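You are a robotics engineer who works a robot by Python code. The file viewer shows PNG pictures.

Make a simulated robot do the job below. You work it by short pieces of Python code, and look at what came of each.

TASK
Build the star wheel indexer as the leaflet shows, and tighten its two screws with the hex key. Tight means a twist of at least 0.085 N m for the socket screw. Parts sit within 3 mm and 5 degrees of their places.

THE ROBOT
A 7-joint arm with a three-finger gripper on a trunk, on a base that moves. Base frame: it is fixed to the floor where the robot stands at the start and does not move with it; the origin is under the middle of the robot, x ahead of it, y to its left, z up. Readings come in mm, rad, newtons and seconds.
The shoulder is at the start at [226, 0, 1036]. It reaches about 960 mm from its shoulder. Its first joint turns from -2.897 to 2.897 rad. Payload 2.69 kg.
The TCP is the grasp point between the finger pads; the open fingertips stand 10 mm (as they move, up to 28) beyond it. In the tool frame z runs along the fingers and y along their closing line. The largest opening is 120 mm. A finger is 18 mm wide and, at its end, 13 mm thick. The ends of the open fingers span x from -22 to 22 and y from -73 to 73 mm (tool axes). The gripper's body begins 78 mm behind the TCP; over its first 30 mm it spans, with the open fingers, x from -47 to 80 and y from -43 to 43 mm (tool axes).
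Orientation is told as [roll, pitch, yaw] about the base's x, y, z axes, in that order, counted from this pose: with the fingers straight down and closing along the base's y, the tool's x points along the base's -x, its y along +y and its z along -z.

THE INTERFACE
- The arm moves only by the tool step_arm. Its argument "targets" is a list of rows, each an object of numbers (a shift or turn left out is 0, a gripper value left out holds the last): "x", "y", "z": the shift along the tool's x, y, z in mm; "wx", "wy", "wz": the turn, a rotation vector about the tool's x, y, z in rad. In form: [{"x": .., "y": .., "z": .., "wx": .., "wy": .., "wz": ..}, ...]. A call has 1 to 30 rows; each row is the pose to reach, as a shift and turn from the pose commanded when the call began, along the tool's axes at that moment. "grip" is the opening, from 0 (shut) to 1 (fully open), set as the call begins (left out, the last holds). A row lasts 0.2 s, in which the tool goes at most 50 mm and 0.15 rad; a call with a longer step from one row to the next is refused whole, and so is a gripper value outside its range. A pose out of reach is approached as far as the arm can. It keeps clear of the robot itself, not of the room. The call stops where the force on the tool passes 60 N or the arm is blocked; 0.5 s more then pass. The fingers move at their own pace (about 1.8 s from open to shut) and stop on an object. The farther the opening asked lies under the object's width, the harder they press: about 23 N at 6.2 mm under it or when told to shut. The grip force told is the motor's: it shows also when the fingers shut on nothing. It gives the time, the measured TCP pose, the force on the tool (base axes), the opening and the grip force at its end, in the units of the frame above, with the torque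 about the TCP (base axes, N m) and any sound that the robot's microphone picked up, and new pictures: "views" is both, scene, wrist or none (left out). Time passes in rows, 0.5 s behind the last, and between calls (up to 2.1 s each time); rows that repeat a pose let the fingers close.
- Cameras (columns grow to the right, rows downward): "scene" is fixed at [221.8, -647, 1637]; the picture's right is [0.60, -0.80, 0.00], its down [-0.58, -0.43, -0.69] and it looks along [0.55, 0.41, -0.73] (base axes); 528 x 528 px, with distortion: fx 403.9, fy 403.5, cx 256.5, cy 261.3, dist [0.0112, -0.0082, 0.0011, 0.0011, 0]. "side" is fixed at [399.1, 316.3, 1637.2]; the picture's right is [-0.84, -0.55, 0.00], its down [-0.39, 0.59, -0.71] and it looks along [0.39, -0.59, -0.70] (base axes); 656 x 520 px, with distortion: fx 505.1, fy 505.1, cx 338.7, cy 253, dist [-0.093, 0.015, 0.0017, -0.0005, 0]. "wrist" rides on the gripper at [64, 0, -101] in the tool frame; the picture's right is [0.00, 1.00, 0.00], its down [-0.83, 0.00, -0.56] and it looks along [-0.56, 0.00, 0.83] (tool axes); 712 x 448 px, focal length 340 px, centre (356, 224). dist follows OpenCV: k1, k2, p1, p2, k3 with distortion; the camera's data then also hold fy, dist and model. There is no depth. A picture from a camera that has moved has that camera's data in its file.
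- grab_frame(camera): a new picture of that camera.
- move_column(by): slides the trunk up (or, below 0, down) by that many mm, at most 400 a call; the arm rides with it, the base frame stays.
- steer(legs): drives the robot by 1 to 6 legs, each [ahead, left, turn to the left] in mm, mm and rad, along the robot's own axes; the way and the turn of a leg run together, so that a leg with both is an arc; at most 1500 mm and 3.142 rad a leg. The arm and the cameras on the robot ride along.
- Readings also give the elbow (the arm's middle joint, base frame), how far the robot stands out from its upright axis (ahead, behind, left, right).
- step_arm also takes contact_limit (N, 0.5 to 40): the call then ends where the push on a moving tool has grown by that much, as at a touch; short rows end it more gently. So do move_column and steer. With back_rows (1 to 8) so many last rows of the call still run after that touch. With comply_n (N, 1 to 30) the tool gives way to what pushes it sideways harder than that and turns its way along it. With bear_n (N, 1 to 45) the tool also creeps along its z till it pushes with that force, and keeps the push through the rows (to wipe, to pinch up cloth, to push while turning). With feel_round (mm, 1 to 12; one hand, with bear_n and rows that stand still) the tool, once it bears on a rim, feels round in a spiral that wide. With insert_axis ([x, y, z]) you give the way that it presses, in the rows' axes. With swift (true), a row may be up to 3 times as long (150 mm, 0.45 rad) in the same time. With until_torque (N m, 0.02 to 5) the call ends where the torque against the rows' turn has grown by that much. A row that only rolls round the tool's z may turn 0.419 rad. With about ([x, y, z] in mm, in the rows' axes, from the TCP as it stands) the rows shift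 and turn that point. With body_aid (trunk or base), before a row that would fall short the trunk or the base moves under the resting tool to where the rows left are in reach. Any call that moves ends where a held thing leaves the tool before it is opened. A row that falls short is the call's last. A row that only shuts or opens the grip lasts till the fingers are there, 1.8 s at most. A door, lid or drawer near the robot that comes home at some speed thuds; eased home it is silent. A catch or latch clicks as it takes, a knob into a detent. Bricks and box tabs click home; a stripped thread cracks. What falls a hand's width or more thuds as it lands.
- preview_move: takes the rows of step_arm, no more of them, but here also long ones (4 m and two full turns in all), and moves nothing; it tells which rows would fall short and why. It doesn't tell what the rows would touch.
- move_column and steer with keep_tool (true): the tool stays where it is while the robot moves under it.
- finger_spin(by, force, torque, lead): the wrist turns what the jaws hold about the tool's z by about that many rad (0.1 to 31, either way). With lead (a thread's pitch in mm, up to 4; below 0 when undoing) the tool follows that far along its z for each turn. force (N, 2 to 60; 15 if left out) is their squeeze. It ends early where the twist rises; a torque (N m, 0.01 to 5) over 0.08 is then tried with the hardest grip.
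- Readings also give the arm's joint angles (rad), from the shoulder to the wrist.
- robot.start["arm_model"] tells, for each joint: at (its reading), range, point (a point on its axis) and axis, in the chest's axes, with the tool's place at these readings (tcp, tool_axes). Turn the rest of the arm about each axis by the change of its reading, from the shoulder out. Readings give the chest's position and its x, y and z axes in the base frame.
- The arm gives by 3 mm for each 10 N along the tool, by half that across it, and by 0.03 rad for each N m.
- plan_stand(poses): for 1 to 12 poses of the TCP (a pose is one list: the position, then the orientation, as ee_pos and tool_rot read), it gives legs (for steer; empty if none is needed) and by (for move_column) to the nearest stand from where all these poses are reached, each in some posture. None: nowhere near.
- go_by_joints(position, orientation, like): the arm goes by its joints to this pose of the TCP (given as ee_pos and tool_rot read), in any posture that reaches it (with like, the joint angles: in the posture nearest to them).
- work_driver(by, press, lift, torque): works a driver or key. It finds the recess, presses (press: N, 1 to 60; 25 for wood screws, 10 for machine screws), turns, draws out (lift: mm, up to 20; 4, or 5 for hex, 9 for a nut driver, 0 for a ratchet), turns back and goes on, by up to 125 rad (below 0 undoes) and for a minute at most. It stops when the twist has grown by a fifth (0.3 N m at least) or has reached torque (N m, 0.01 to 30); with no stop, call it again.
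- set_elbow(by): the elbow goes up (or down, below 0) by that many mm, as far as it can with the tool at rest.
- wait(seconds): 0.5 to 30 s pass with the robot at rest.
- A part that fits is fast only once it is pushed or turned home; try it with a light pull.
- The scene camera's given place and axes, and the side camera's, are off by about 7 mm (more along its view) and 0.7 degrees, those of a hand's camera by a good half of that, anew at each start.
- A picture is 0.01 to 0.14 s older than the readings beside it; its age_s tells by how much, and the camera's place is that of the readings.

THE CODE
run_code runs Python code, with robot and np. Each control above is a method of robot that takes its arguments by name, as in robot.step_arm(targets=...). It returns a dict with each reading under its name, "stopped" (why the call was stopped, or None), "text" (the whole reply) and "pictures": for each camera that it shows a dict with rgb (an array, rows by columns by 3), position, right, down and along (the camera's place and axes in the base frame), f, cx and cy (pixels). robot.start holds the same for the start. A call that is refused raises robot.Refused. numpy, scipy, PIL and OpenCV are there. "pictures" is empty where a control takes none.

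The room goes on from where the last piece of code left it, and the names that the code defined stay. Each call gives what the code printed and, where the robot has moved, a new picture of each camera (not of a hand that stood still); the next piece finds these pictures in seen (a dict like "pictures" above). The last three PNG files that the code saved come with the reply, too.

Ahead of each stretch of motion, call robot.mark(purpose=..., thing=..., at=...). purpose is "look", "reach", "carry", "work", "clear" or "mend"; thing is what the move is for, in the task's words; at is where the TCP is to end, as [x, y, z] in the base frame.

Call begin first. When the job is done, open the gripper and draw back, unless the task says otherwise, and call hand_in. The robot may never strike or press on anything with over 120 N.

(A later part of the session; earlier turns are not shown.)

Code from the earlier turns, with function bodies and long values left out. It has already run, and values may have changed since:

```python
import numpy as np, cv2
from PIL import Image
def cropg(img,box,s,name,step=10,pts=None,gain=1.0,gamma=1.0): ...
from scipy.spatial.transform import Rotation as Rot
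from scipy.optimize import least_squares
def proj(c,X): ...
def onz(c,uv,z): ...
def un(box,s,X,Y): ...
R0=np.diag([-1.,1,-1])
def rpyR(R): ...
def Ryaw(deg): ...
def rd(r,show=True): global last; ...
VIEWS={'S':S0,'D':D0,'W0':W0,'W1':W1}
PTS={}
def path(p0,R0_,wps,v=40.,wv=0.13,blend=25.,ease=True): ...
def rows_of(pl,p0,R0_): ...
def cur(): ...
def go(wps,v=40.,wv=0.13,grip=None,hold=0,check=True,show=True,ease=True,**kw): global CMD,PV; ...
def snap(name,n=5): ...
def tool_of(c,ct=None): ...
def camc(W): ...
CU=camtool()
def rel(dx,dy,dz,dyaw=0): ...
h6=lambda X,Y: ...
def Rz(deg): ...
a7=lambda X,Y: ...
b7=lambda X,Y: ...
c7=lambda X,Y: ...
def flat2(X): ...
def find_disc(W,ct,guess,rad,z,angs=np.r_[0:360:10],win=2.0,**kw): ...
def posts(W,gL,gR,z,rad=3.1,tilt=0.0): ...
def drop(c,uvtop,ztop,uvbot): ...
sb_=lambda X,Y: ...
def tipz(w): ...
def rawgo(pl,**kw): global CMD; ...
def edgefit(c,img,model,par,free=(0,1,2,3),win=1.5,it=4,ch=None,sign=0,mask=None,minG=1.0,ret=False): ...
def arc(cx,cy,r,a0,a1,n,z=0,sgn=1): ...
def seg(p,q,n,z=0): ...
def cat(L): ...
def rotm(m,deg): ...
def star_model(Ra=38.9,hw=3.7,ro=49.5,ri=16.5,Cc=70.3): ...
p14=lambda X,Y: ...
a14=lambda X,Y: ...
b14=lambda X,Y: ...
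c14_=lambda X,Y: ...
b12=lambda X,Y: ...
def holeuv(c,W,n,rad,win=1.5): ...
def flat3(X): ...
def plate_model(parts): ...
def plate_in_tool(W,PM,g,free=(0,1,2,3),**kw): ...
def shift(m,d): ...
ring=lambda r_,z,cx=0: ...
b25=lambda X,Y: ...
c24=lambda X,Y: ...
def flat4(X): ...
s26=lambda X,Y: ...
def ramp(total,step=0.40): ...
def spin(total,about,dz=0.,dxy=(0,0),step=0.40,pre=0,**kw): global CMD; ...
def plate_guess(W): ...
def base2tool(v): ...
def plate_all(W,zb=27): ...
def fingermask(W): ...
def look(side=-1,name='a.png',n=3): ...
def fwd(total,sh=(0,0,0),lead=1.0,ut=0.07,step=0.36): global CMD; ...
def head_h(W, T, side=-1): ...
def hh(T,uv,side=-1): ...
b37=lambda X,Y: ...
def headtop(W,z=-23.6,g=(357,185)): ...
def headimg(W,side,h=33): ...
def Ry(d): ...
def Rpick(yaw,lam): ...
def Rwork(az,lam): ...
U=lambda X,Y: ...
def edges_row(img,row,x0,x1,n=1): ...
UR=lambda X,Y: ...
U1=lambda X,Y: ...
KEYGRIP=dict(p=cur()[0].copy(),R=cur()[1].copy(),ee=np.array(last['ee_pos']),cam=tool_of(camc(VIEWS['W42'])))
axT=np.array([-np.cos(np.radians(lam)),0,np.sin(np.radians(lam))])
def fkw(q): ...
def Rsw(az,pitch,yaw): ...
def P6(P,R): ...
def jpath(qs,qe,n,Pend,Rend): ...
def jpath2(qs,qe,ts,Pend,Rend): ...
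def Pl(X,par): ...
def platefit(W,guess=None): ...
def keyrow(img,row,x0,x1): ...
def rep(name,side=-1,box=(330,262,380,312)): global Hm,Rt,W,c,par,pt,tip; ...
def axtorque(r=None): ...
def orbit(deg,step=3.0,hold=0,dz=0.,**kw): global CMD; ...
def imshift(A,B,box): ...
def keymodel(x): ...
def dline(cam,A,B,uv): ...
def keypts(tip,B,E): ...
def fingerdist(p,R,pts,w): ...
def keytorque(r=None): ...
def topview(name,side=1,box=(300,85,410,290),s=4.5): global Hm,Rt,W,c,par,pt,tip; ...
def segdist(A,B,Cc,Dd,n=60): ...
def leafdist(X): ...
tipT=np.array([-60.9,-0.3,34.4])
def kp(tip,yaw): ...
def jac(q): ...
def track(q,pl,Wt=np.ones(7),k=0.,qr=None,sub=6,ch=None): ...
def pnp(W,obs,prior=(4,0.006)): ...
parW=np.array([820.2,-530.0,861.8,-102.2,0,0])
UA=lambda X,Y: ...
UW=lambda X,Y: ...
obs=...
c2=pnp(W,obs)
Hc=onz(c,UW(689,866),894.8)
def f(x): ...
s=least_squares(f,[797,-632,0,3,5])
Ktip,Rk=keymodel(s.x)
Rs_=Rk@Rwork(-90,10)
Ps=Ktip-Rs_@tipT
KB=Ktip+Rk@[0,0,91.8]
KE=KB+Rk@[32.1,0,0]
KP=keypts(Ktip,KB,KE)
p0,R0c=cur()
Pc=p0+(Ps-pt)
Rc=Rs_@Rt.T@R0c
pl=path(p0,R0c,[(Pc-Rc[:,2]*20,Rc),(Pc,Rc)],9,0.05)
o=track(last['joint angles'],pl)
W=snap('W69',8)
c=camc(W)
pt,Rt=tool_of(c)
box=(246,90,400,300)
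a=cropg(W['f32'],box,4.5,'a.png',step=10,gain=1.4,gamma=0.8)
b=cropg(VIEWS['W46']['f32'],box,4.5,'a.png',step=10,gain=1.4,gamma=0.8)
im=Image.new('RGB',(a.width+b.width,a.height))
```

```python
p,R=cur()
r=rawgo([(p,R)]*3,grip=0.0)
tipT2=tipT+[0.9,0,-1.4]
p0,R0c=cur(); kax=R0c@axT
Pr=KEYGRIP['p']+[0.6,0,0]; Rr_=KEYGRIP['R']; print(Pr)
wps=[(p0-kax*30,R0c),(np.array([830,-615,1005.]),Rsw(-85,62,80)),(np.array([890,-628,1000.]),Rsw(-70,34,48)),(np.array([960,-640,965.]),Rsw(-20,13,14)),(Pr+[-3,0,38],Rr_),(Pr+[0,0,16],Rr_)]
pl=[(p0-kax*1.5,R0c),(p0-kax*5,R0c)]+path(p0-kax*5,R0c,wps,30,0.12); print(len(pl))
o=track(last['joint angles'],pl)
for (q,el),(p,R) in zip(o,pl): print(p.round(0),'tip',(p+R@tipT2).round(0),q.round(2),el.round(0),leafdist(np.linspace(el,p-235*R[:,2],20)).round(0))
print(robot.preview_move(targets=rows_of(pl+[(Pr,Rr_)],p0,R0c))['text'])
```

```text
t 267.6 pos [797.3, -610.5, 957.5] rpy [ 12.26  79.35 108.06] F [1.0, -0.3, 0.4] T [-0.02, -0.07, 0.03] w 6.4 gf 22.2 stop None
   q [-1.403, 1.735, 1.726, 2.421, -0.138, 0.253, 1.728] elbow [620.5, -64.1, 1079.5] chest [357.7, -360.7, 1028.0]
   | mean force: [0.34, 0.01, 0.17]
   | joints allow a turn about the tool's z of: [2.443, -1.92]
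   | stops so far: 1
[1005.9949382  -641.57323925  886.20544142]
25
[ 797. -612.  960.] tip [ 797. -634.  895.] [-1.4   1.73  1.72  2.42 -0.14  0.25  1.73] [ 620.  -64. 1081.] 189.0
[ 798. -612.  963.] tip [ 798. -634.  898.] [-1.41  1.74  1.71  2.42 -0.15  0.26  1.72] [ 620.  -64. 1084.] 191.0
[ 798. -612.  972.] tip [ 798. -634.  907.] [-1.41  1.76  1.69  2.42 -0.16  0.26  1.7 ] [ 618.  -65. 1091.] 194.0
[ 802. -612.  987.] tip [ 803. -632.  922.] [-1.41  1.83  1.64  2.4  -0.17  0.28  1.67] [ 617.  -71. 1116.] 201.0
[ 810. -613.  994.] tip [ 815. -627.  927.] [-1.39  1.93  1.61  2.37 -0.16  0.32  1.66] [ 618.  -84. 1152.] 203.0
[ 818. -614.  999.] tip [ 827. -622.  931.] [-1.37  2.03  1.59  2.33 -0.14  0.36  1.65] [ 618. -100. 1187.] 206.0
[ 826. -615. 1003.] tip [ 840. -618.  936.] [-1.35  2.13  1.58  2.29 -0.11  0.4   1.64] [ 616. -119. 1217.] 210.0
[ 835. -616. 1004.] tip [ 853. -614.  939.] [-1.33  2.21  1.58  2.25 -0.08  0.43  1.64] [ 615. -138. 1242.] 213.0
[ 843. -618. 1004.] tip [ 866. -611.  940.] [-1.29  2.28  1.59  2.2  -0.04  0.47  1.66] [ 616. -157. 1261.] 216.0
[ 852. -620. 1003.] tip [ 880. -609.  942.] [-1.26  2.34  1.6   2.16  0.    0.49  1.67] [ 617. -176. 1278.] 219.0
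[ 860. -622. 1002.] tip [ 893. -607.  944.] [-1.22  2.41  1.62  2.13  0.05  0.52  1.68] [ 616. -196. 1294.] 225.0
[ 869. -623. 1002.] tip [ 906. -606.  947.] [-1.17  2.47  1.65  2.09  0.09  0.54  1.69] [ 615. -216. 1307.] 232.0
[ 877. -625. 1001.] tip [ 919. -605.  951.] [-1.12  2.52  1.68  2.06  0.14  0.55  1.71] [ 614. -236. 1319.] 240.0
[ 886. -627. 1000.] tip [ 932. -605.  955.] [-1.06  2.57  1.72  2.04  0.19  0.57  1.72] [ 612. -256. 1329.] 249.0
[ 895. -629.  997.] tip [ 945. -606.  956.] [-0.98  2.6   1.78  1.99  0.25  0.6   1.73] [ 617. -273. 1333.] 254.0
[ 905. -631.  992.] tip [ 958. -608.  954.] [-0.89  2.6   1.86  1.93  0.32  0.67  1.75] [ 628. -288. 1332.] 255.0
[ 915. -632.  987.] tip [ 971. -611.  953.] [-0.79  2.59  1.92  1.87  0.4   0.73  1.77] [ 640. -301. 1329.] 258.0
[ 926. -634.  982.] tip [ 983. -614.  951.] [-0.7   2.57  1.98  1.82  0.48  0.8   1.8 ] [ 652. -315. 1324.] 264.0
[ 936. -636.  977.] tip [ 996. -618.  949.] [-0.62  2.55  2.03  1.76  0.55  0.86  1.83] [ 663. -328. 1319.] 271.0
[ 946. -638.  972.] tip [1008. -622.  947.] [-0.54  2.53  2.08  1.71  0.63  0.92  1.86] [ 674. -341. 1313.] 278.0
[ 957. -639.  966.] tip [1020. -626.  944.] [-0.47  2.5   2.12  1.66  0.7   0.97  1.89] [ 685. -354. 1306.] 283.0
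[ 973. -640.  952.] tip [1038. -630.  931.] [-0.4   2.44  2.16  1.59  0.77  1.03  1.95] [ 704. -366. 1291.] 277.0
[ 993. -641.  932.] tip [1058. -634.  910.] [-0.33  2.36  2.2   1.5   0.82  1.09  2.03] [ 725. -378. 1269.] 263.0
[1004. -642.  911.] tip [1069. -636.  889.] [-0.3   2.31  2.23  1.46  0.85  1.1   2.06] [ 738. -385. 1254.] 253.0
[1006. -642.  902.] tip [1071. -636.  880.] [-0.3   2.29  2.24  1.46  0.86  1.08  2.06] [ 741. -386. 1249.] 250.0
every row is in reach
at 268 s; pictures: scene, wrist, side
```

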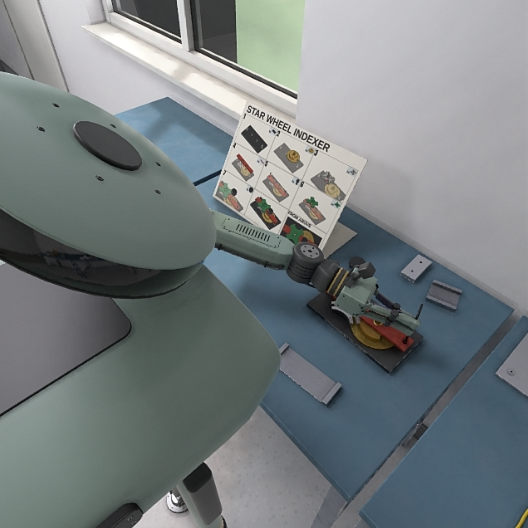

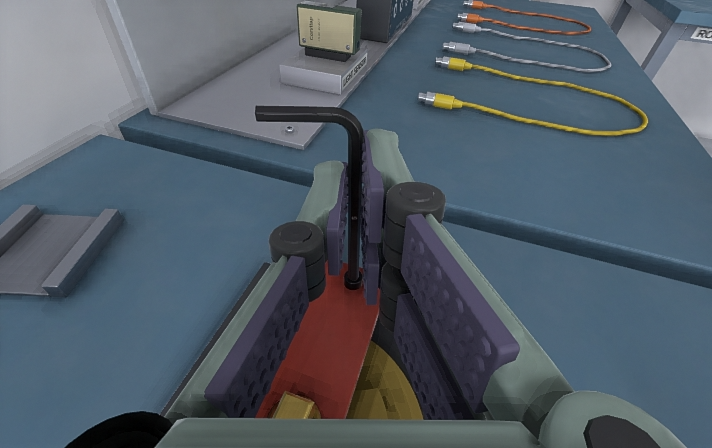

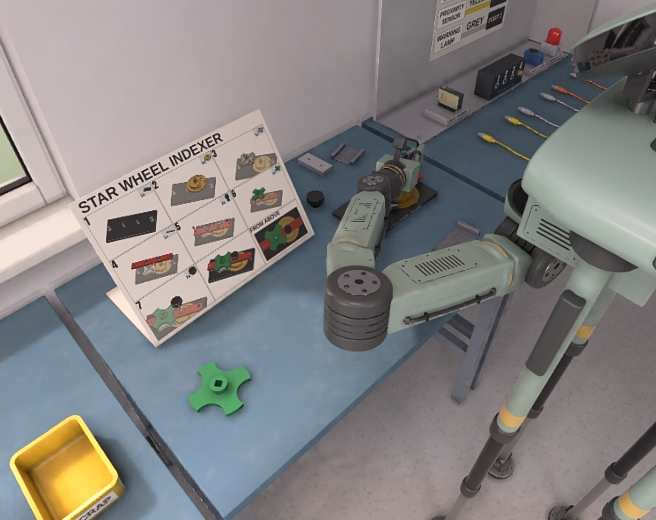

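```python
def evalp(wps,show=False,v=30,wv=0.125):
    pl=[(p0-kax*1.5,R0c),(p0-kax*5,R0c)]+path(p0-kax*5,R0c,wps,v,wv); o=track(last['joint angles'],pl,sub=3)
    Q=np.array([q for q,_ in o]); E=np.array([e for _,e in o]); ld=min(leafdist(np.linspace(el,p-235*R[:,2],20)) for (q,el),(p,R) in zip(o,pl))
    print(len(pl),'q2max',Q[:,1].max().round(2),'el',E[:,2].min().round(0),E[:,2].max().round(0),'leaf',round(ld),'end',Q[-1].round(2),'mintip',min((p+R@tipT2)[2] for p,R in pl[4:-3]).round(0))
    return pl
end=[(Pr+[-3,0,38],Rr_),(Pr+[0,0,16],Rr_)]
for a1,p1_,a2,p2_ in [(-105,76,-120,50),(-115,76,-130,50),(-120,74,-140,45),(-110,72,-120,40)]:
    wps=[(p0-kax*26,R0c),(np.array([820,-622,1000.]),Rsw(a1,p1_,a1+180)),(np.array([875,-632,1000.]),Rsw(a2,p2_,a2+165)),(np.array([955,-640,965.]),Rsw(-110,12,16))]+end
    pl=evalp(wps)
```

```text
23 q2max 2.25 el 1081.0 1244.0 leaf 119 end [-0.36  2.22  2.11  1.46  0.99  1.15  2.  ] mintip 913.0
24 q2max 2.23 el 1081.0 1239.0 leaf 101 end [-0.37  2.2   2.07  1.46  1.01  1.17  1.99] mintip 913.0
25 q2max 2.22 el 1081.0 1236.0 leaf 99 end [-0.38  2.19  2.06  1.46  1.03  1.18  1.98] mintip 912.0
24 q2max 2.26 el 1081.0 1245.0 leaf 124 end [-0.36  2.22  2.11  1.46  0.98  1.15  2.  ] mintip 912.0
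at 268 s; pictures: none, as the robot has not moved
```

```python
wps=[(p0-kax*28,R0c),(np.array([820,-622,1002.]),Rsw(-107,76,73)),(np.array([875,-632,1000.]),Rsw(-122,50,43)),(np.array([955,-640,965.]),Rsw(-110,12,16))]+end
pl=evalp(wps); pl.append(pl[-1])
t=robot.preview_move(targets=rows_of(pl,p0,R0c))['text']; print(t)
if t.startswith('every'):
    robot.mark(purpose='carry',thing='hex key',at=[float(a) for a in Pr])
    r=rawgo(pl)
    W=snap('W70',8); c=camc(W); pt,Rt=tool_of(c); print(pt.round(2),np.degrees(rpyR(Rt)).round(2))
    RK=[(975.4,-623.8,859.7),(984.6,-622.7,859.7),(990.8,-692.9,859.7),(980.8,-693.6,859.7),(1041.6,-688.7,859.7),(1051.2,-688.1,859.7)]
    cropg(W['f32'],(216,50,456,300),4,'a.png',step=10,gain=1.6,gamma=0.9,pts=list(proj(c,RK)))
```

```text
24 q2max 2.25 el 1081.0 1243.0 leaf 115 end [-0.36  2.22  2.1   1.46  0.99  1.16  2.  ] mintip 912.0
every row is in reach
t 272.8 pos [1005.9, -641.2, 904.3] rpy [  0.34 -10.08   4.98] F [0.3, 0.3, -0.5] T [0.01, 0.02, -0.02] w 5.8 gf 21.9 stop None
   q [-0.478, 1.88, 1.639, 1.464, 1.428, 1.492, 1.861] elbow [798.0, -325.6, 1134.0] chest [357.3, -361.0, 1029.7]
   | joints allow a turn about the tool's z of: [1.047, -4.887]
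   | stops so far: 1
W70 cam in tool [  64.93   -0.41 -100.93] [5.e-03 1.e+00 4.e-04]
[1005.49 -640.52  904.52] [  0.26 -10.06   4.93]
at 273 s; pictures: scene, wrist, side, a.png
```

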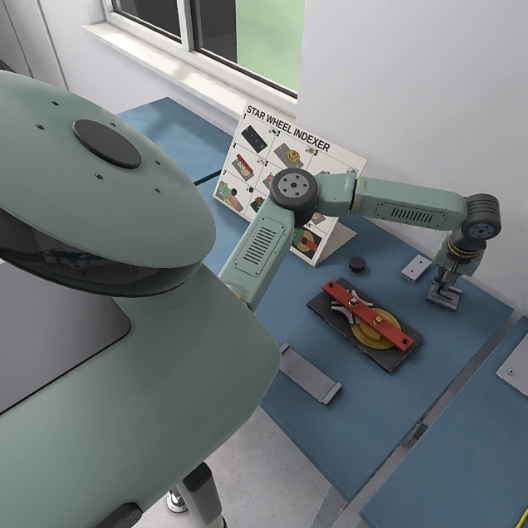

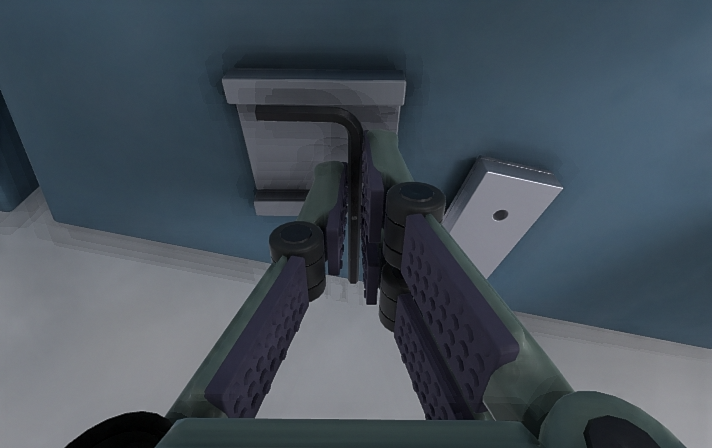

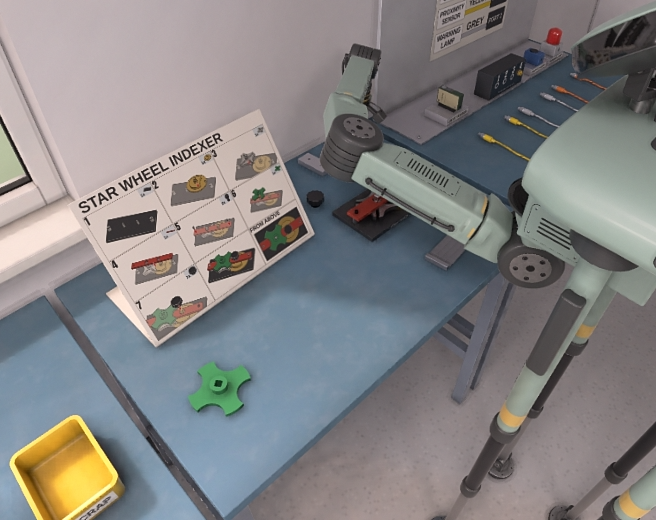

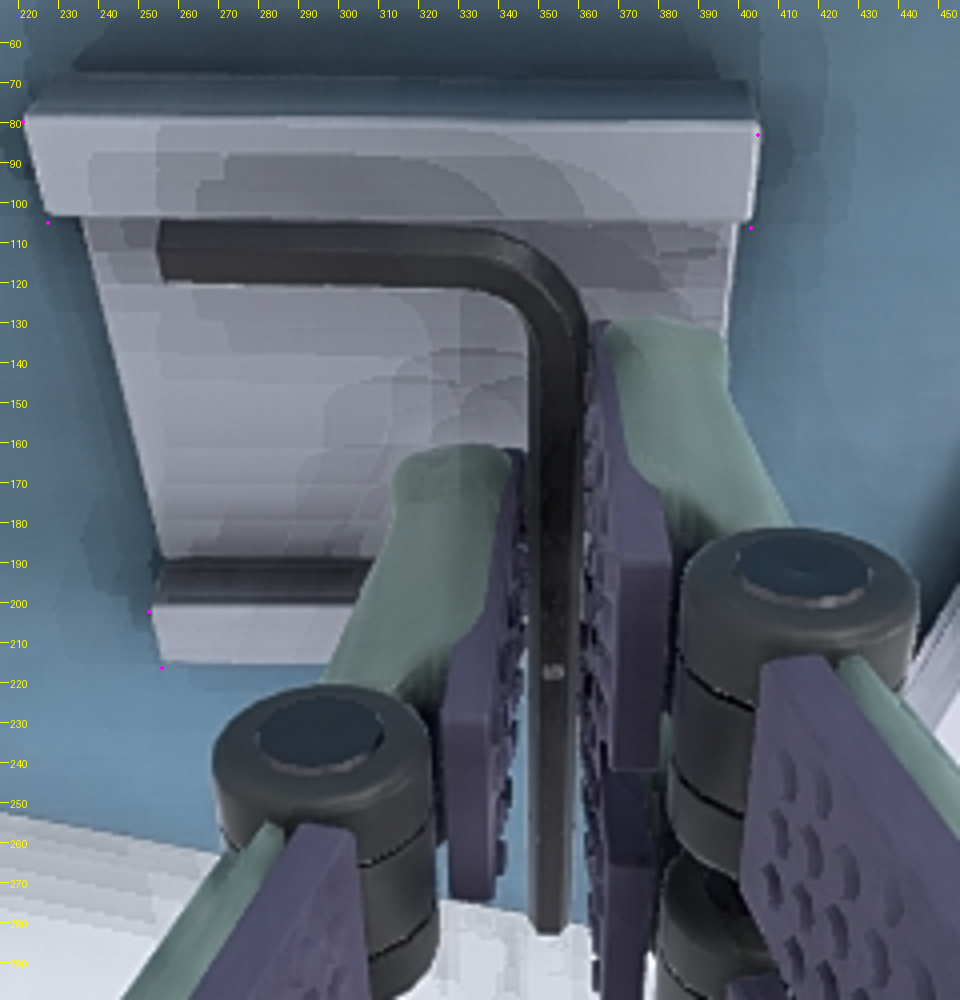

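```python
p,R=cur()
zs=[4,9,13,15.5,17,18.2,19.4,20.6]
r=rawgo([(p-np.array([0,0,z]),R) for z in zs],contact_limit=3)
W=snap('W71',8); c=camc(W); pt,Rt=tool_of(c); print(pt.round(2),np.degrees(rpyR(Rt)).round(2))
box=(196,70,436,300)
a=cropg(W['f32'],box,3,'a.png',step=20,gain=1.6,gamma=0.9); b=cropg(VIEWS['W42']['f32'],box,3,'a.png',step=20,gain=1.6,gamma=0.9)
im=Image.new('RGB',(a.width+b.width,a.height)); im.paste(a,(0,0)); im.paste(b,(a.width,0)); im.save('a.png')
```

```text
t 275.0 pos [1005.7, -640.7, 884.7] rpy [  0.29 -10.14   5.27] F [0.2, 0.0, 1.2] T [0.01, -0.01, 0.02] w 5.8 gf 22.3 stop stopped in row 8: the force on the tool changed by as much as was asked; the commanded pose now lies on the row's line, as far along as the tool got
   q [-0.48, 1.855, 1.66, 1.477, 1.449, 1.466, 1.848] elbow [799.2, -322.1, 1127.8] chest [357.2, -360.9, 1029.7]
   | joints allow a turn about the tool's z of: [1.047, -4.887]
   | stops so far: 1
   | stopped in row 8: the force on the tool changed by as much as was asked; the commanded pose now lies on the row's line, as far along as the tool got
W71 cam in tool [  64.     -1.18 -101.06] [2.5e-03 1.0e+00 6.0e-04]
[1006.13 -640.9   885.08] [  0.21 -10.03   5.07]
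at 275 s; pictures: scene, wrist, side, a.png
```

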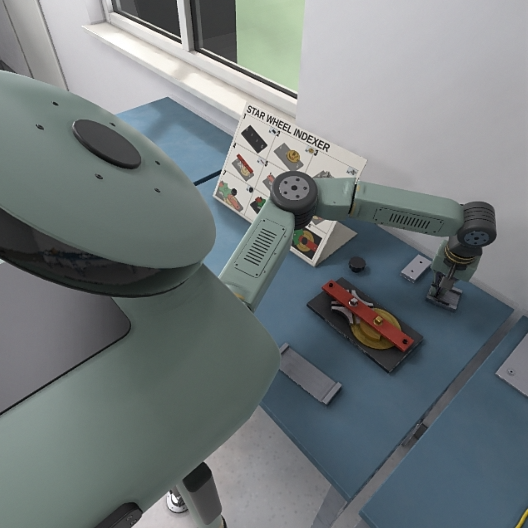

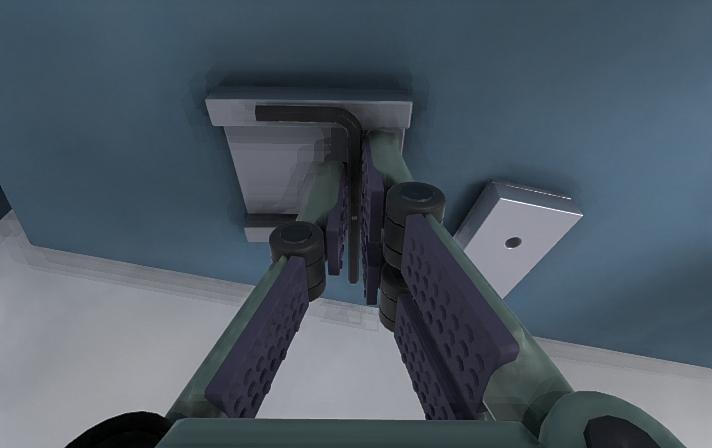

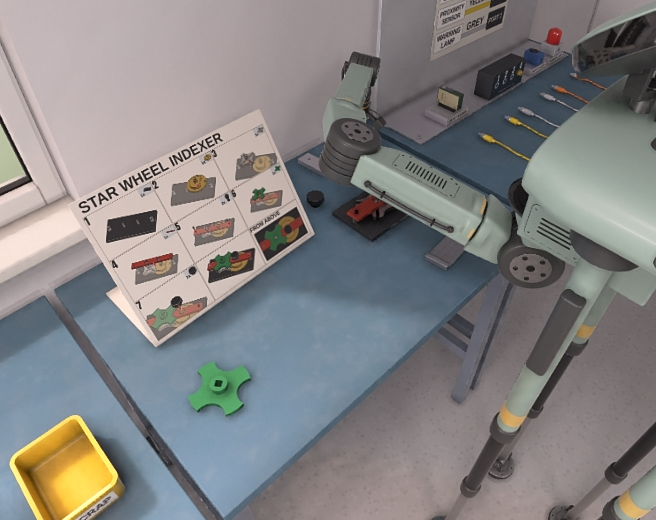

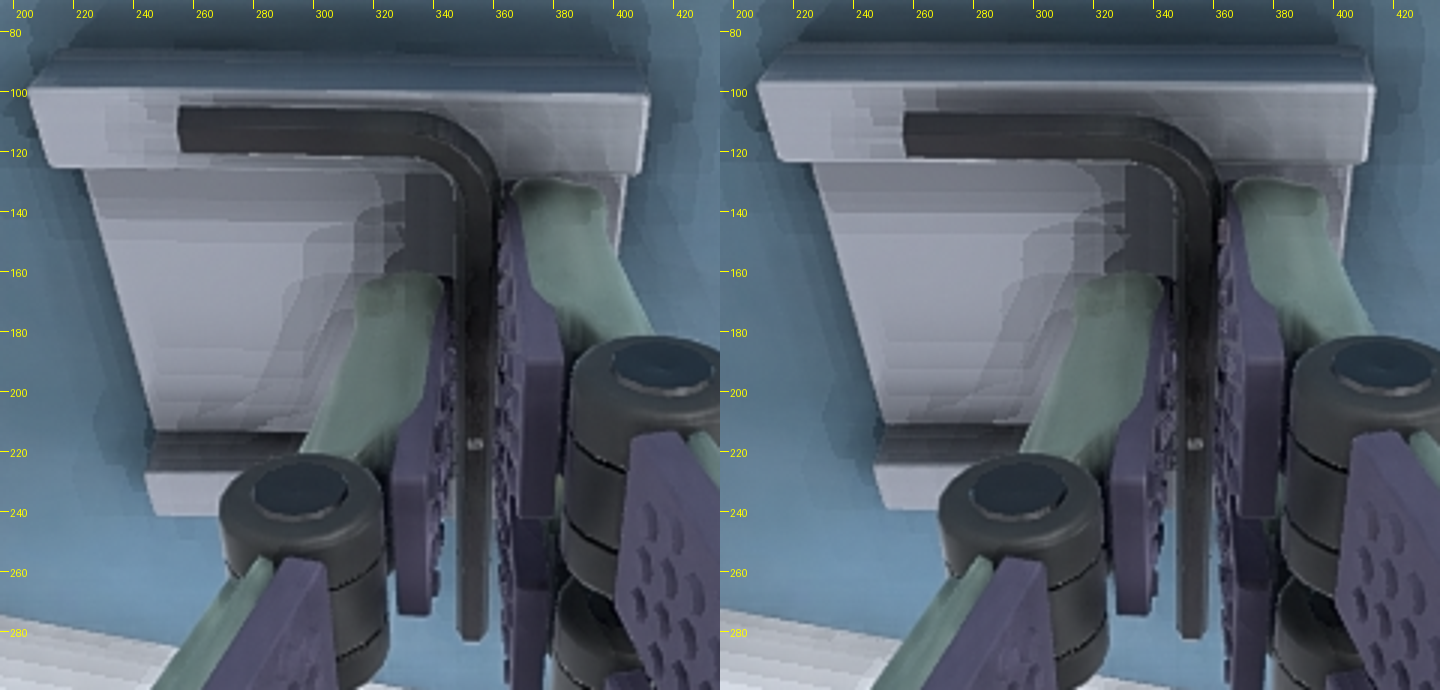

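```python
p0,R0c=cur()
GD=np.array([816.7,63.5,870.0]); Pd=np.array([816.7,63.5,859.3+29.6]); Pda=Pd+[0,0,34]
wps=[(p0+[-3,0,45],R0c),(np.array([940,-590,965.]),Rsw(5,4,14)),(np.array([835,-400,975.]),Ryaw(45)),(np.array([812,-120,965.]),Ryaw(92)),(Pda+[0,-12,14],Ryaw(113)),(Pda,Ryaw(115))]
pl=[(p0,R0c),(p0+[0,0,0.7],R0c),(p0+[0,0,4],R0c)]+path(p0+[0,0,4],R0c,wps,44,0.13); print(len(pl))
o=track(last['joint angles'],pl,sub=3)
for (q,el),(p,R) in list(zip(o,pl))[::2]: print(p.round(0),q.round(2),el.round(0),leafdist(np.linspace(el,p-235*R[:,2],20)).round(0),leafdist(np.linspace(p+30*R[:,2],p-235*R[:,2],20)).round(0))
print(robot.preview_move(targets=rows_of(pl+[(Pd,Ryaw(115))],p0,R0c))['text'])
```

```text
24
[1006. -641.  885.] [-0.48  1.86  1.66  1.47  1.45  1.47  1.85] [ 798. -325. 1128.] 186.0 278.0
[1006. -641.  889.] [-0.48  1.86  1.66  1.47  1.45  1.47  1.85] [ 798. -325. 1130.] 188.0 278.0
[ 993. -633.  930.] [-0.51  1.91  1.6   1.49  1.38  1.53  1.84] [ 790. -317. 1150.] 203.0 269.0
[ 939. -583.  963.] [-0.69  1.97  1.49  1.67  1.24  1.59  1.67] [ 765. -261. 1172.] 218.0 224.0
[ 897. -511.  969.] [-0.94  2.    1.41  1.87  1.16  1.58  1.49] [ 722. -192. 1183.] 225.0 161.0
[ 856. -437.  973.] [-1.2   2.    1.33  2.03  1.09  1.58  1.36] [ 662. -131. 1188.] 227.0 120.0
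[ 832. -358.  973.] [-1.45  1.98  1.28  2.1   1.07  1.59  1.29] [ 595.  -86. 1183.] 236.0 110.0
[ 825. -273.  970.] [-1.65  1.96  1.29  2.08  1.1   1.61  1.27] [ 534.  -60. 1175.] 252.0 125.0
[ 818. -189.  967.] [-1.79  1.94  1.32  2.01  1.13  1.63  1.25] [ 486.  -49. 1168.] 269.0 142.0
[ 813. -105.  962.] [-1.88  1.92  1.38  1.87  1.18  1.64  1.25] [ 458.  -45. 1160.] 283.0 156.0
[815. -21. 949.] [-1.89  1.89  1.46  1.68  1.24  1.64  1.29] [ 455.  -40. 1148.] 287.0 161.0
[817.  53. 930.] [-1.85  1.86  1.54  1.47  1.29  1.63  1.32] [ 468.  -36. 1133.] 288.0 164.0
every row is in reach
at 275 s; pictures: scene, wrist, side
```

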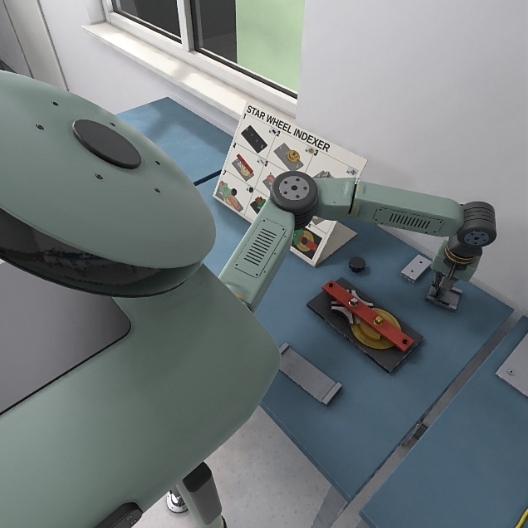

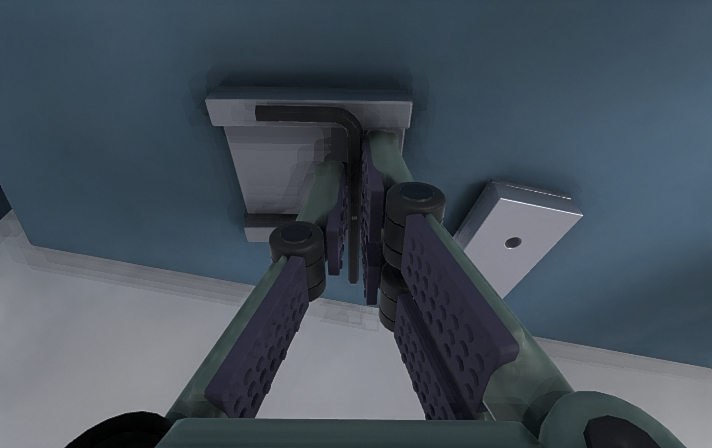

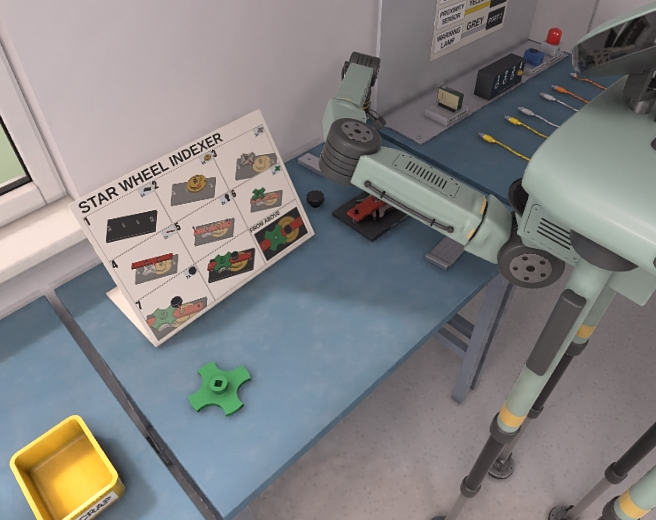

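```python
robot.mark(purpose='clear',thing='hex key',at=[float(a) for a in p0+[-3,0,45]])
pl=[(p0,R0c),(p0+[0,0,0.7],R0c),(p0+[0,0,5],R0c),(p0+[-1,0,18],R0c),(p0+[-2,0,34],R0c),(p0+[-3,0,45],R0c)]
r=rawgo(pl,grip=48/120)
W=snap('W72',4); cropg(W['f32'],(196,20,516,260),3,'b.png',step=0,gain=1.6,gamma=0.9)
robot.mark(purpose='reach',thing='green dial',at=[float(a) for a in Pd])
r=go(wps[1:],v=44,wv=0.13,hold=1)
W=snap('W73',8); c=camc(W); pt,Rt=tool_of(c); print(pt.round(2),np.degrees(rpyR(Rt)).round(2))
cropg(W['f32'],(216,10,496,290),4,'a.png',step=10,gain=1.1,gamma=0.9,pts=list(proj(c,[GD]+[PTS[k] for k in('gA','gB','gC','gD','gE')])))
```

```text
t 277.3 pos [1002.2, -639.4, 930.7] rpy [  0.23 -10.08   4.93] F [0.3, 0.2, 0.3] T [-0.03, -0.02, 0.0] w 47.9 gf 0.1 stop None
   q [-0.482, 1.911, 1.607, 1.454, 1.398, 1.525, 1.873] elbow [792.9, -327.1, 1149.2] chest [357.3, -361.0, 1029.7]
   | joints allow a turn about the tool's z of: [1.047, -4.887]
   | stops so far: 1
W72 cam in tool [ 64.17  -1.89 -99.48] [ 0.0044  1.     -0.0016]
t 281.8 pos [821.4, 63.5, 923.8] rpy [1.1000e-01 1.1000e-01 1.1471e+02] F [-0.1, -0.8, 0.2] T [0.02, -0.01, -0.04] w 47.9 gf 0.1 stop None
   q [-1.826, 1.803, 1.503, 1.422, 1.351, 1.672, 1.309] elbow [476.5, -27.6, 1115.7] chest [357.8, -360.5, 1028.6]
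   | joints allow a turn about the tool's z of: [1.571, -2.443]
   | stops so far: 1
W73 cam in tool [ 65.44  -1.16 -99.87] [5.1e-03 1.0e+00 4.0e-04]
[821.7   62.9  923.11] [2.0000e-02 6.0000e-02 1.1466e+02]
at 282 s; pictures: scene, wrist, side, b.png, a.png
```

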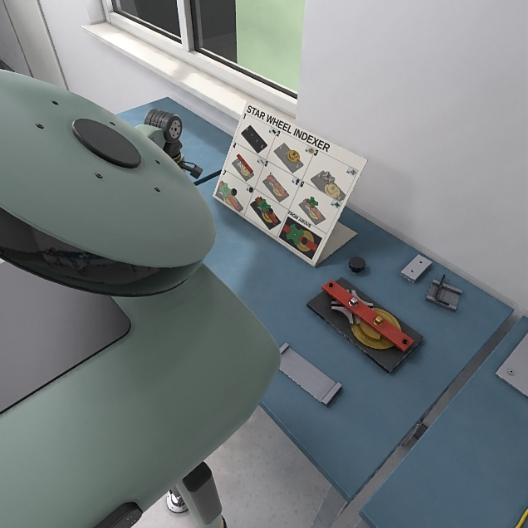

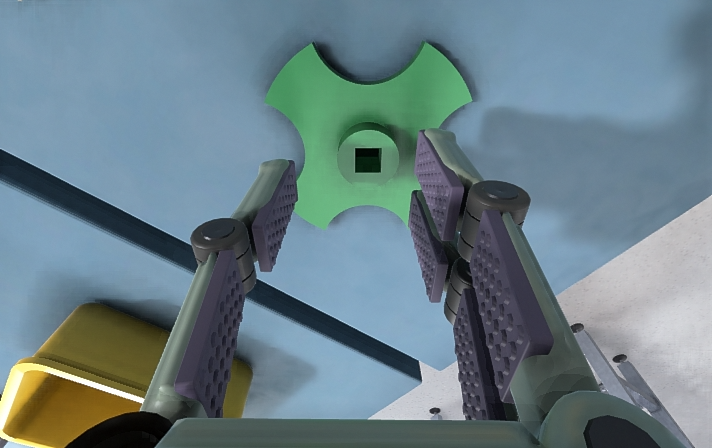

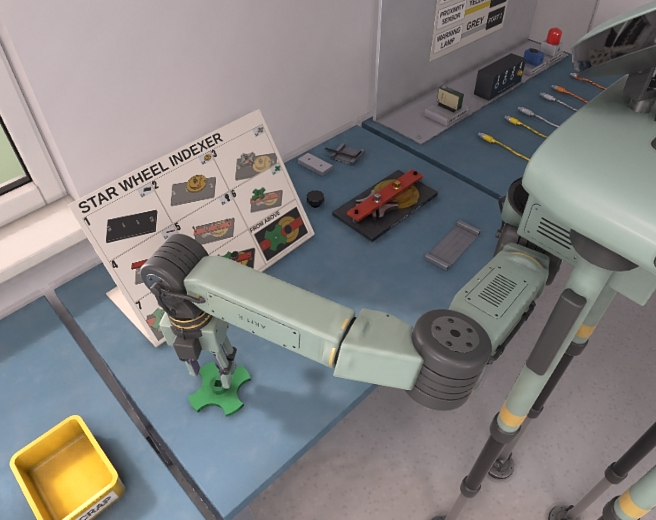

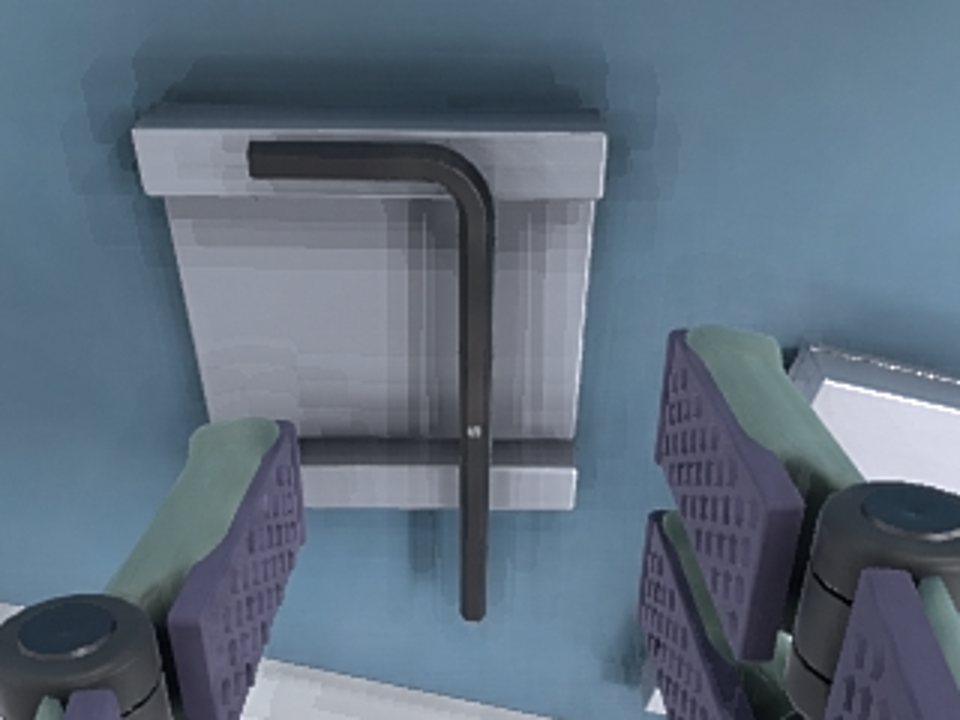

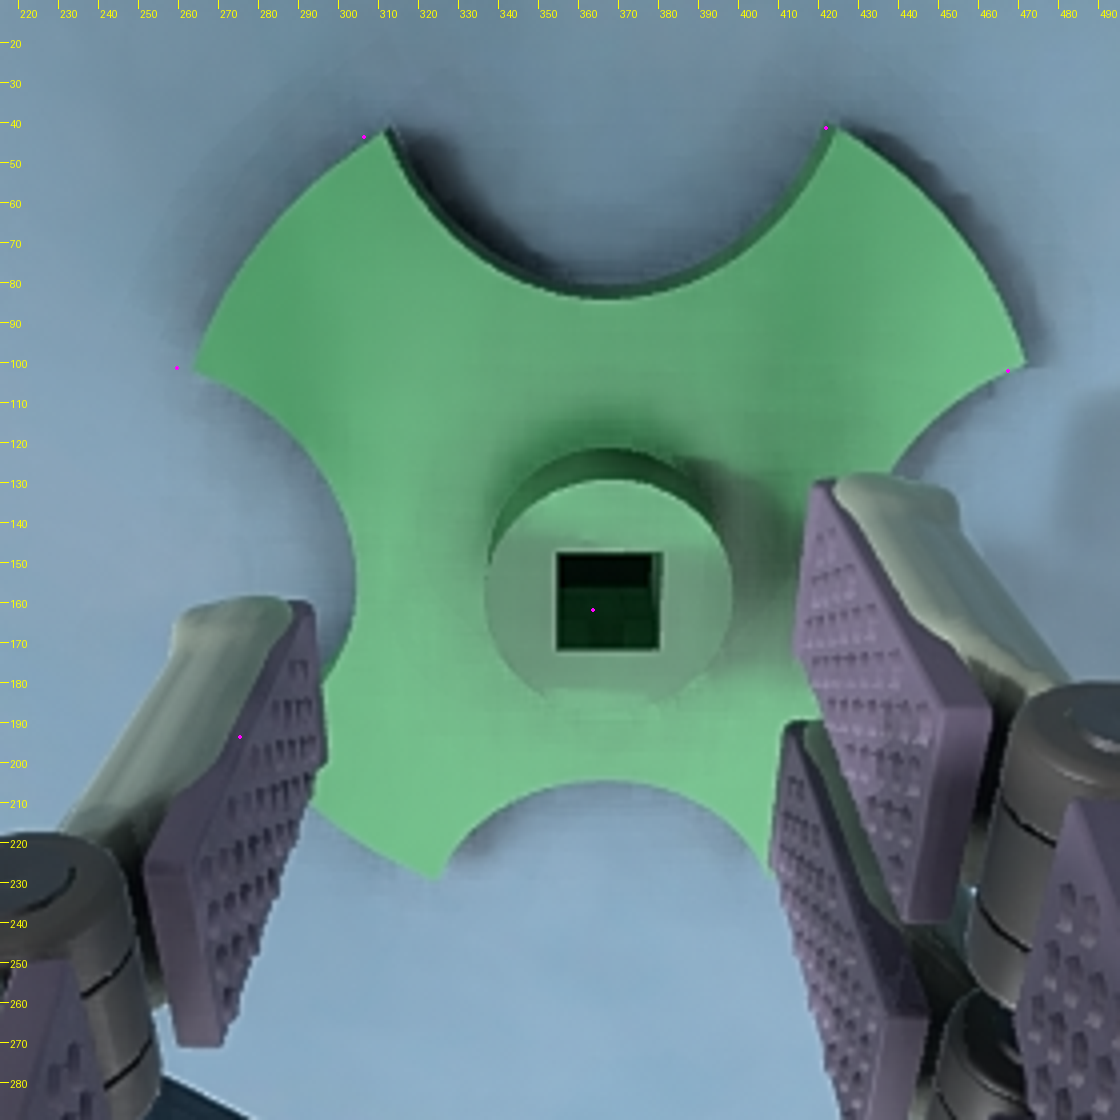

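```python
UG=lambda X,Y: un((216,10,496,290),4,X,Y)
cs=np.array([onz(c,UG(*u),857.6) for u in [(385,135),(835,132),(1026,363),(194,369),(437,879)]]); print(cs.round(1))
def circ(P):
    A=np.c_[2*P[:,:2],np.ones(len(P))]; s=np.linalg.lstsq(A,(P[:,:2]**2).sum(1),rcond=None)[0]; return s[:2],np.sqrt(s[2]+s[:2]@s[:2])
gc,gr=circ(cs); print(gc,gr)
nb=np.array([onz(c,UG(*u),857.6) for u in [(385,135),(450,235),(607,298),(770,235),(835,132)]]); nc,nr=circ(nb); print(np.linalg.norm(nc-gc),nr,np.degrees(np.arctan2(*(nc-gc)[::-1])))
for zh in (867.6,869.6,871.6):
    sq=np.array([onz(c,UG(*u),zh) for u in [(557,552),(663,552),(659,650),(556,650)]]); hb=np.array([onz(c,UG(*u),zh) for u in [(610,479),(485,595),(732,595),(520,520),(700,520)]])
    print(zh,sq.mean(0).round(2),np.linalg.norm(sq-np.roll(sq,1,0),axis=1).round(2),circ(hb))
```

```text
[[858.2  28.5 857.6]
 [814.7   7.7 857.6]
 [781.9  18.7 857.6]
 [869.8  60.9 857.6]
 [816.4 116.3 857.6]]
[815.27388223  61.91067461] 54.43094946399982
57.58873477399695 25.80999754751377 -64.33102701904475
867.6 [814.91  62.62 867.6 ] [12.73 12.6  12.72 12.78] (array([814.94954342,  62.62995349]), np.float64(14.920062781759174))
869.6 [815.33  61.87 869.6 ] [12.56 12.44 12.56 12.61] (array([815.37476362,  61.88226761]), np.float64(14.726737324330081))
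871.6 [815.76  61.12 871.6 ] [12.4  12.27 12.39 12.45] (array([815.79998382,  61.13458173]), np.float64(14.53341186691313))
at 282 s; pictures: none, as the robot has not moved
```

```python
def notch(k,n=14,z=0):
    a=np.radians(90*k); return arc(58.0*np.cos(a),58.0*np.sin(a),26.0,90*k+180-62,90*k+180+62,n,z=z,sgn=-1)
DIAL=cat([arc(0,0,54.8,45+90*k-15,45+90*k+15,7) for k in range(4)]+[notch(k) for k in range(4)])
SQ=cat([seg((-5,-6.3),(5,-6.3),6,z=12),seg((6.3,-5),(6.3,5),6,z=12),seg((5,6.3),(-5,6.3),6,z=12),seg((-6.3,5),(-6.3,-5),6,z=12)])
def dialfit(W,g):
    m=fingermask(W); mod=cat([DIAL,SQ,SQ])
    o=edgefit(CU,W['f32'],mod,g,free=(0,1,2,3),win=2.5,it=4,mask=m,minG=4)
    o=edgefit(CU,W['f32'],mod,o[0],free=(0,1,2,3),win=1.0,it=3,mask=m,minG=4); return o
g=(Rt@R0).T@(np.r_[gc,857.6]-pt); o=dialfit(W,np.r_[g,1.0,0,0]); print(o[0].round(2),o[1],o[2])
p,R=cur(); dxy=(Rt@R0)@o[0][:3]; err=pt-p; print('err',err.round(2))
Pg=pt+dxy+[0,0,29.6+1.7]; Pc=Pg-0.5*err; Rc=Rz(o[0][3])@R; print(Pg.round(1),Pc.round(1))
robot.mark(purpose='reach',thing='green dial',at=[float(a) for a in Pg])
r=go([(Pc+[0,0,19],Rc),(Pc+[0,0,5],Rc),(Pc,Rc)],v=5,contact_limit=4,hold=1,grip=44/120)
W=snap('W74',8); c=camc(W); pt,Rt=tool_of(c); g=(Rt@R0).T@(np.r_[gc,857.6]-pt); o=dialfit(W,np.r_[g,0,0,0]); print(pt.round(2),o[0].round(2),o[1],o[2])
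cropg(W['f32'],(196,10,516,300),3.5,'a.png',step=10,gain=1.1,gamma=0.9,pts=o[3])
```

```text
[  2.01   6.18 -65.91   0.98   0.     0.  ] 0.11849825808979694 106
err [ 5.   -0.6   0.21]
[815.3  62.1 888.5] [812.8  62.4 888.4]
t 283.9 pos [819.0, 63.5, 888.6] rpy [ 1.1000e-01 -1.1000e-01  1.1568e+02] F [0.2, 0.7, -0.2] T [0.01, -0.03, 0.01] w 44.1 gf 0.0 stop None
   q [-1.841, 1.761, 1.538, 1.466, 1.388, 1.623, 1.278] elbow [470.9, -22.6, 1097.1] chest [357.8, -360.5, 1028.6]
   | joints allow a turn about the tool's z of: [1.745, -3.316]
   | stops so far: 1
W74 cam in tool [  66.27    0.43 -100.63] [ 4.5e-03  1.0e+00 -5.0e-04]
[818.3   61.25 888.52] [  1.49   3.57 -31.49  -0.     0.     0.  ] 0.10975521893653098 97
at 284 s; pictures: scene, wrist, side, a.png
```

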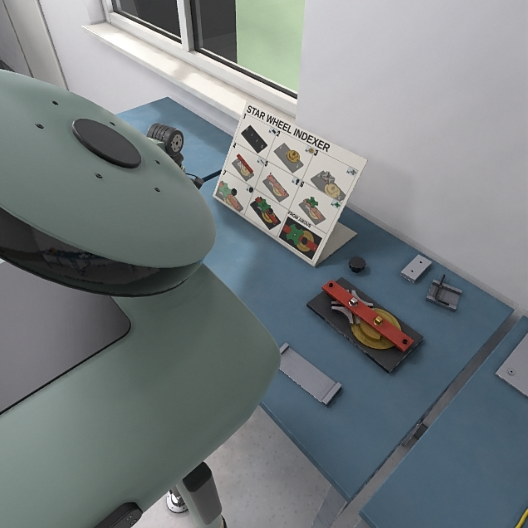

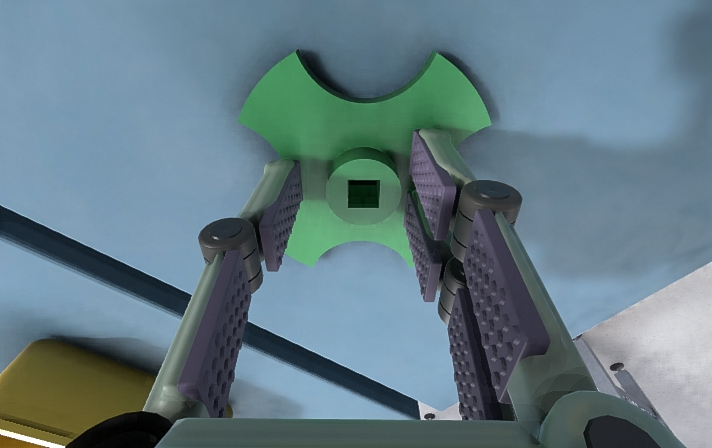

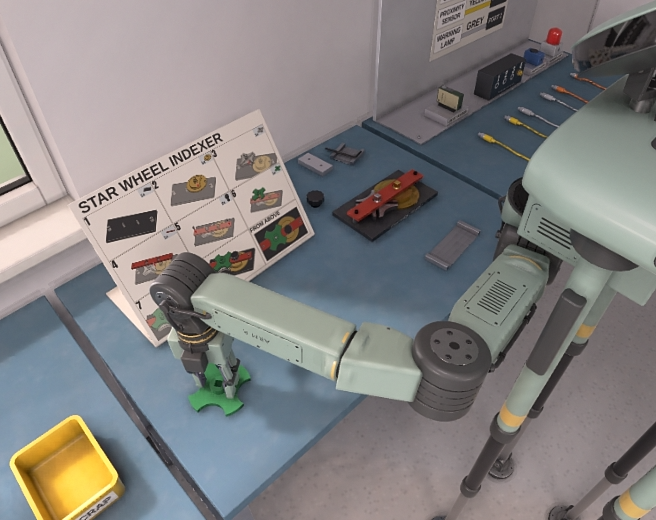

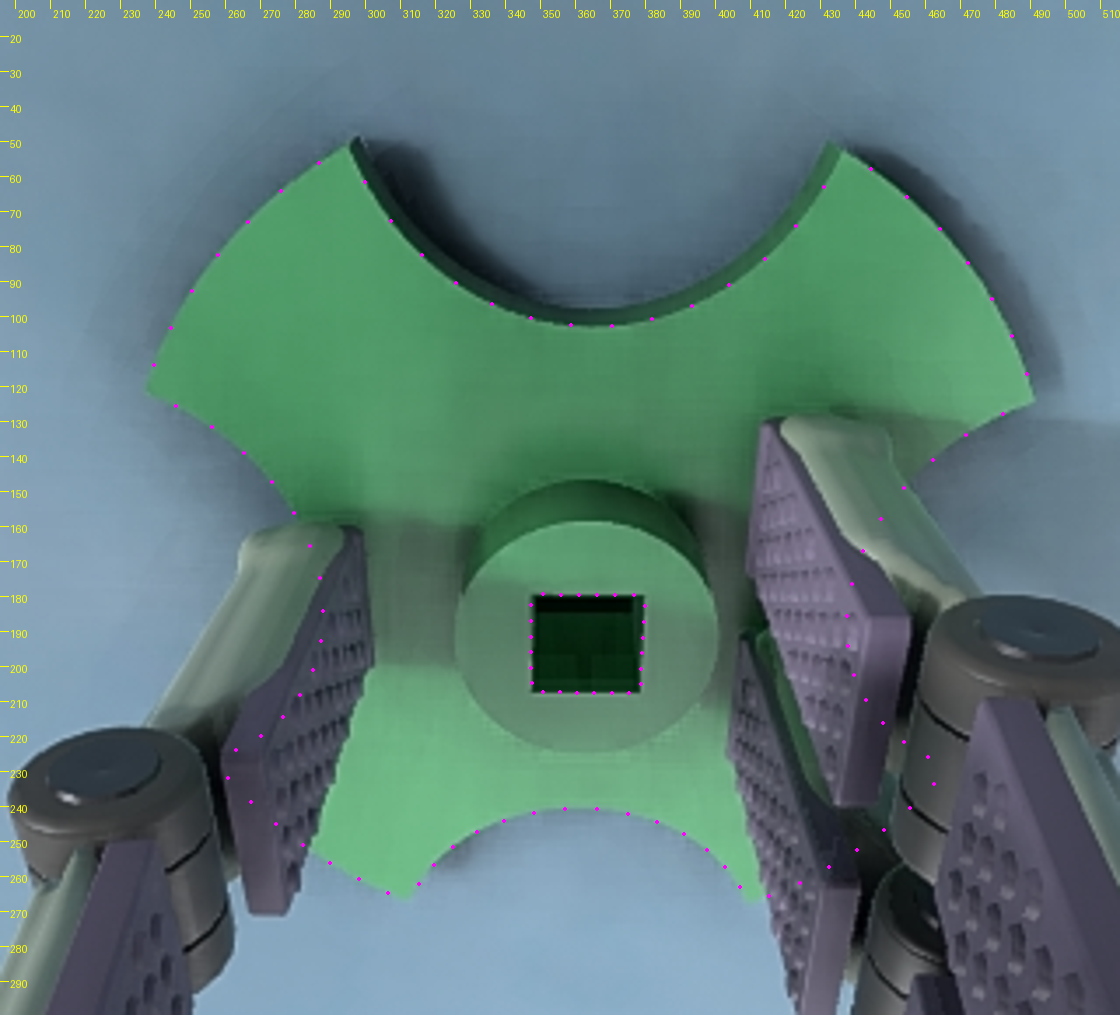

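```python
p1,R1=rel(1.5,3.3,-0.3)
r=rawgo([(p1,R1)]*2)
r=rawgo([(p1,R1)]*3,grip=0.0)
W=snap('W75',8); c=camc(W); pt,Rt=tool_of(c); o=dialfit(W,[0,0.3,-31.3,0,0,0]); print(pt.round(2),o[0].round(2),o[1],o[2])
cropg(W['f32'],(196,10,516,300),3.5,'a.png',step=10,gain=1.1,gamma=0.9,pts=o[3])
```

```text
t 284.5 pos [816.1, 62.9, 888.3] rpy [ 0.0000e+00 -1.1000e-01  1.1568e+02] F [0.4, -0.2, 0.7] T [0.0, 0.0, -0.02] w 44.1 gf 0.2 stop None
   q [-1.852, 1.761, 1.536, 1.478, 1.386, 1.623, 1.276] elbow [465.3, -26.2, 1096.7] chest [357.7, -360.5, 1028.7]
   | joints allow a turn about the tool's z of: [1.745, -3.142]
   | stops so far: 1
t 285.6 pos [816.2, 62.8, 888.0] rpy [ 0.0000e+00 -1.1000e-01  1.1568e+02] F [0.3, -0.1, 0.8] T [0.0, 0.01, 0.04] w 28.7 gf 23.0 stop None
   q [-1.852, 1.759, 1.538, 1.478, 1.386, 1.623, 1.276] elbow [464.0, -26.6, 1099.6] chest [357.8, -360.6, 1028.6]
   | mean force: [-0.02, -0.17, 0.39]
   | joints allow a turn about the tool's z of: [1.745, -3.142]
   | stops so far: 1
W75 cam in tool [  64.13   -1.58 -101.73] [6.7e-03 1.0e+00 1.0e-04]
[816.37  63.15 888.92] [  0.11   0.44 -31.26  -0.05   0.     0.  ] 0.14029924248387393 92
at 286 s; pictures: scene, wrist, side, a.png
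```

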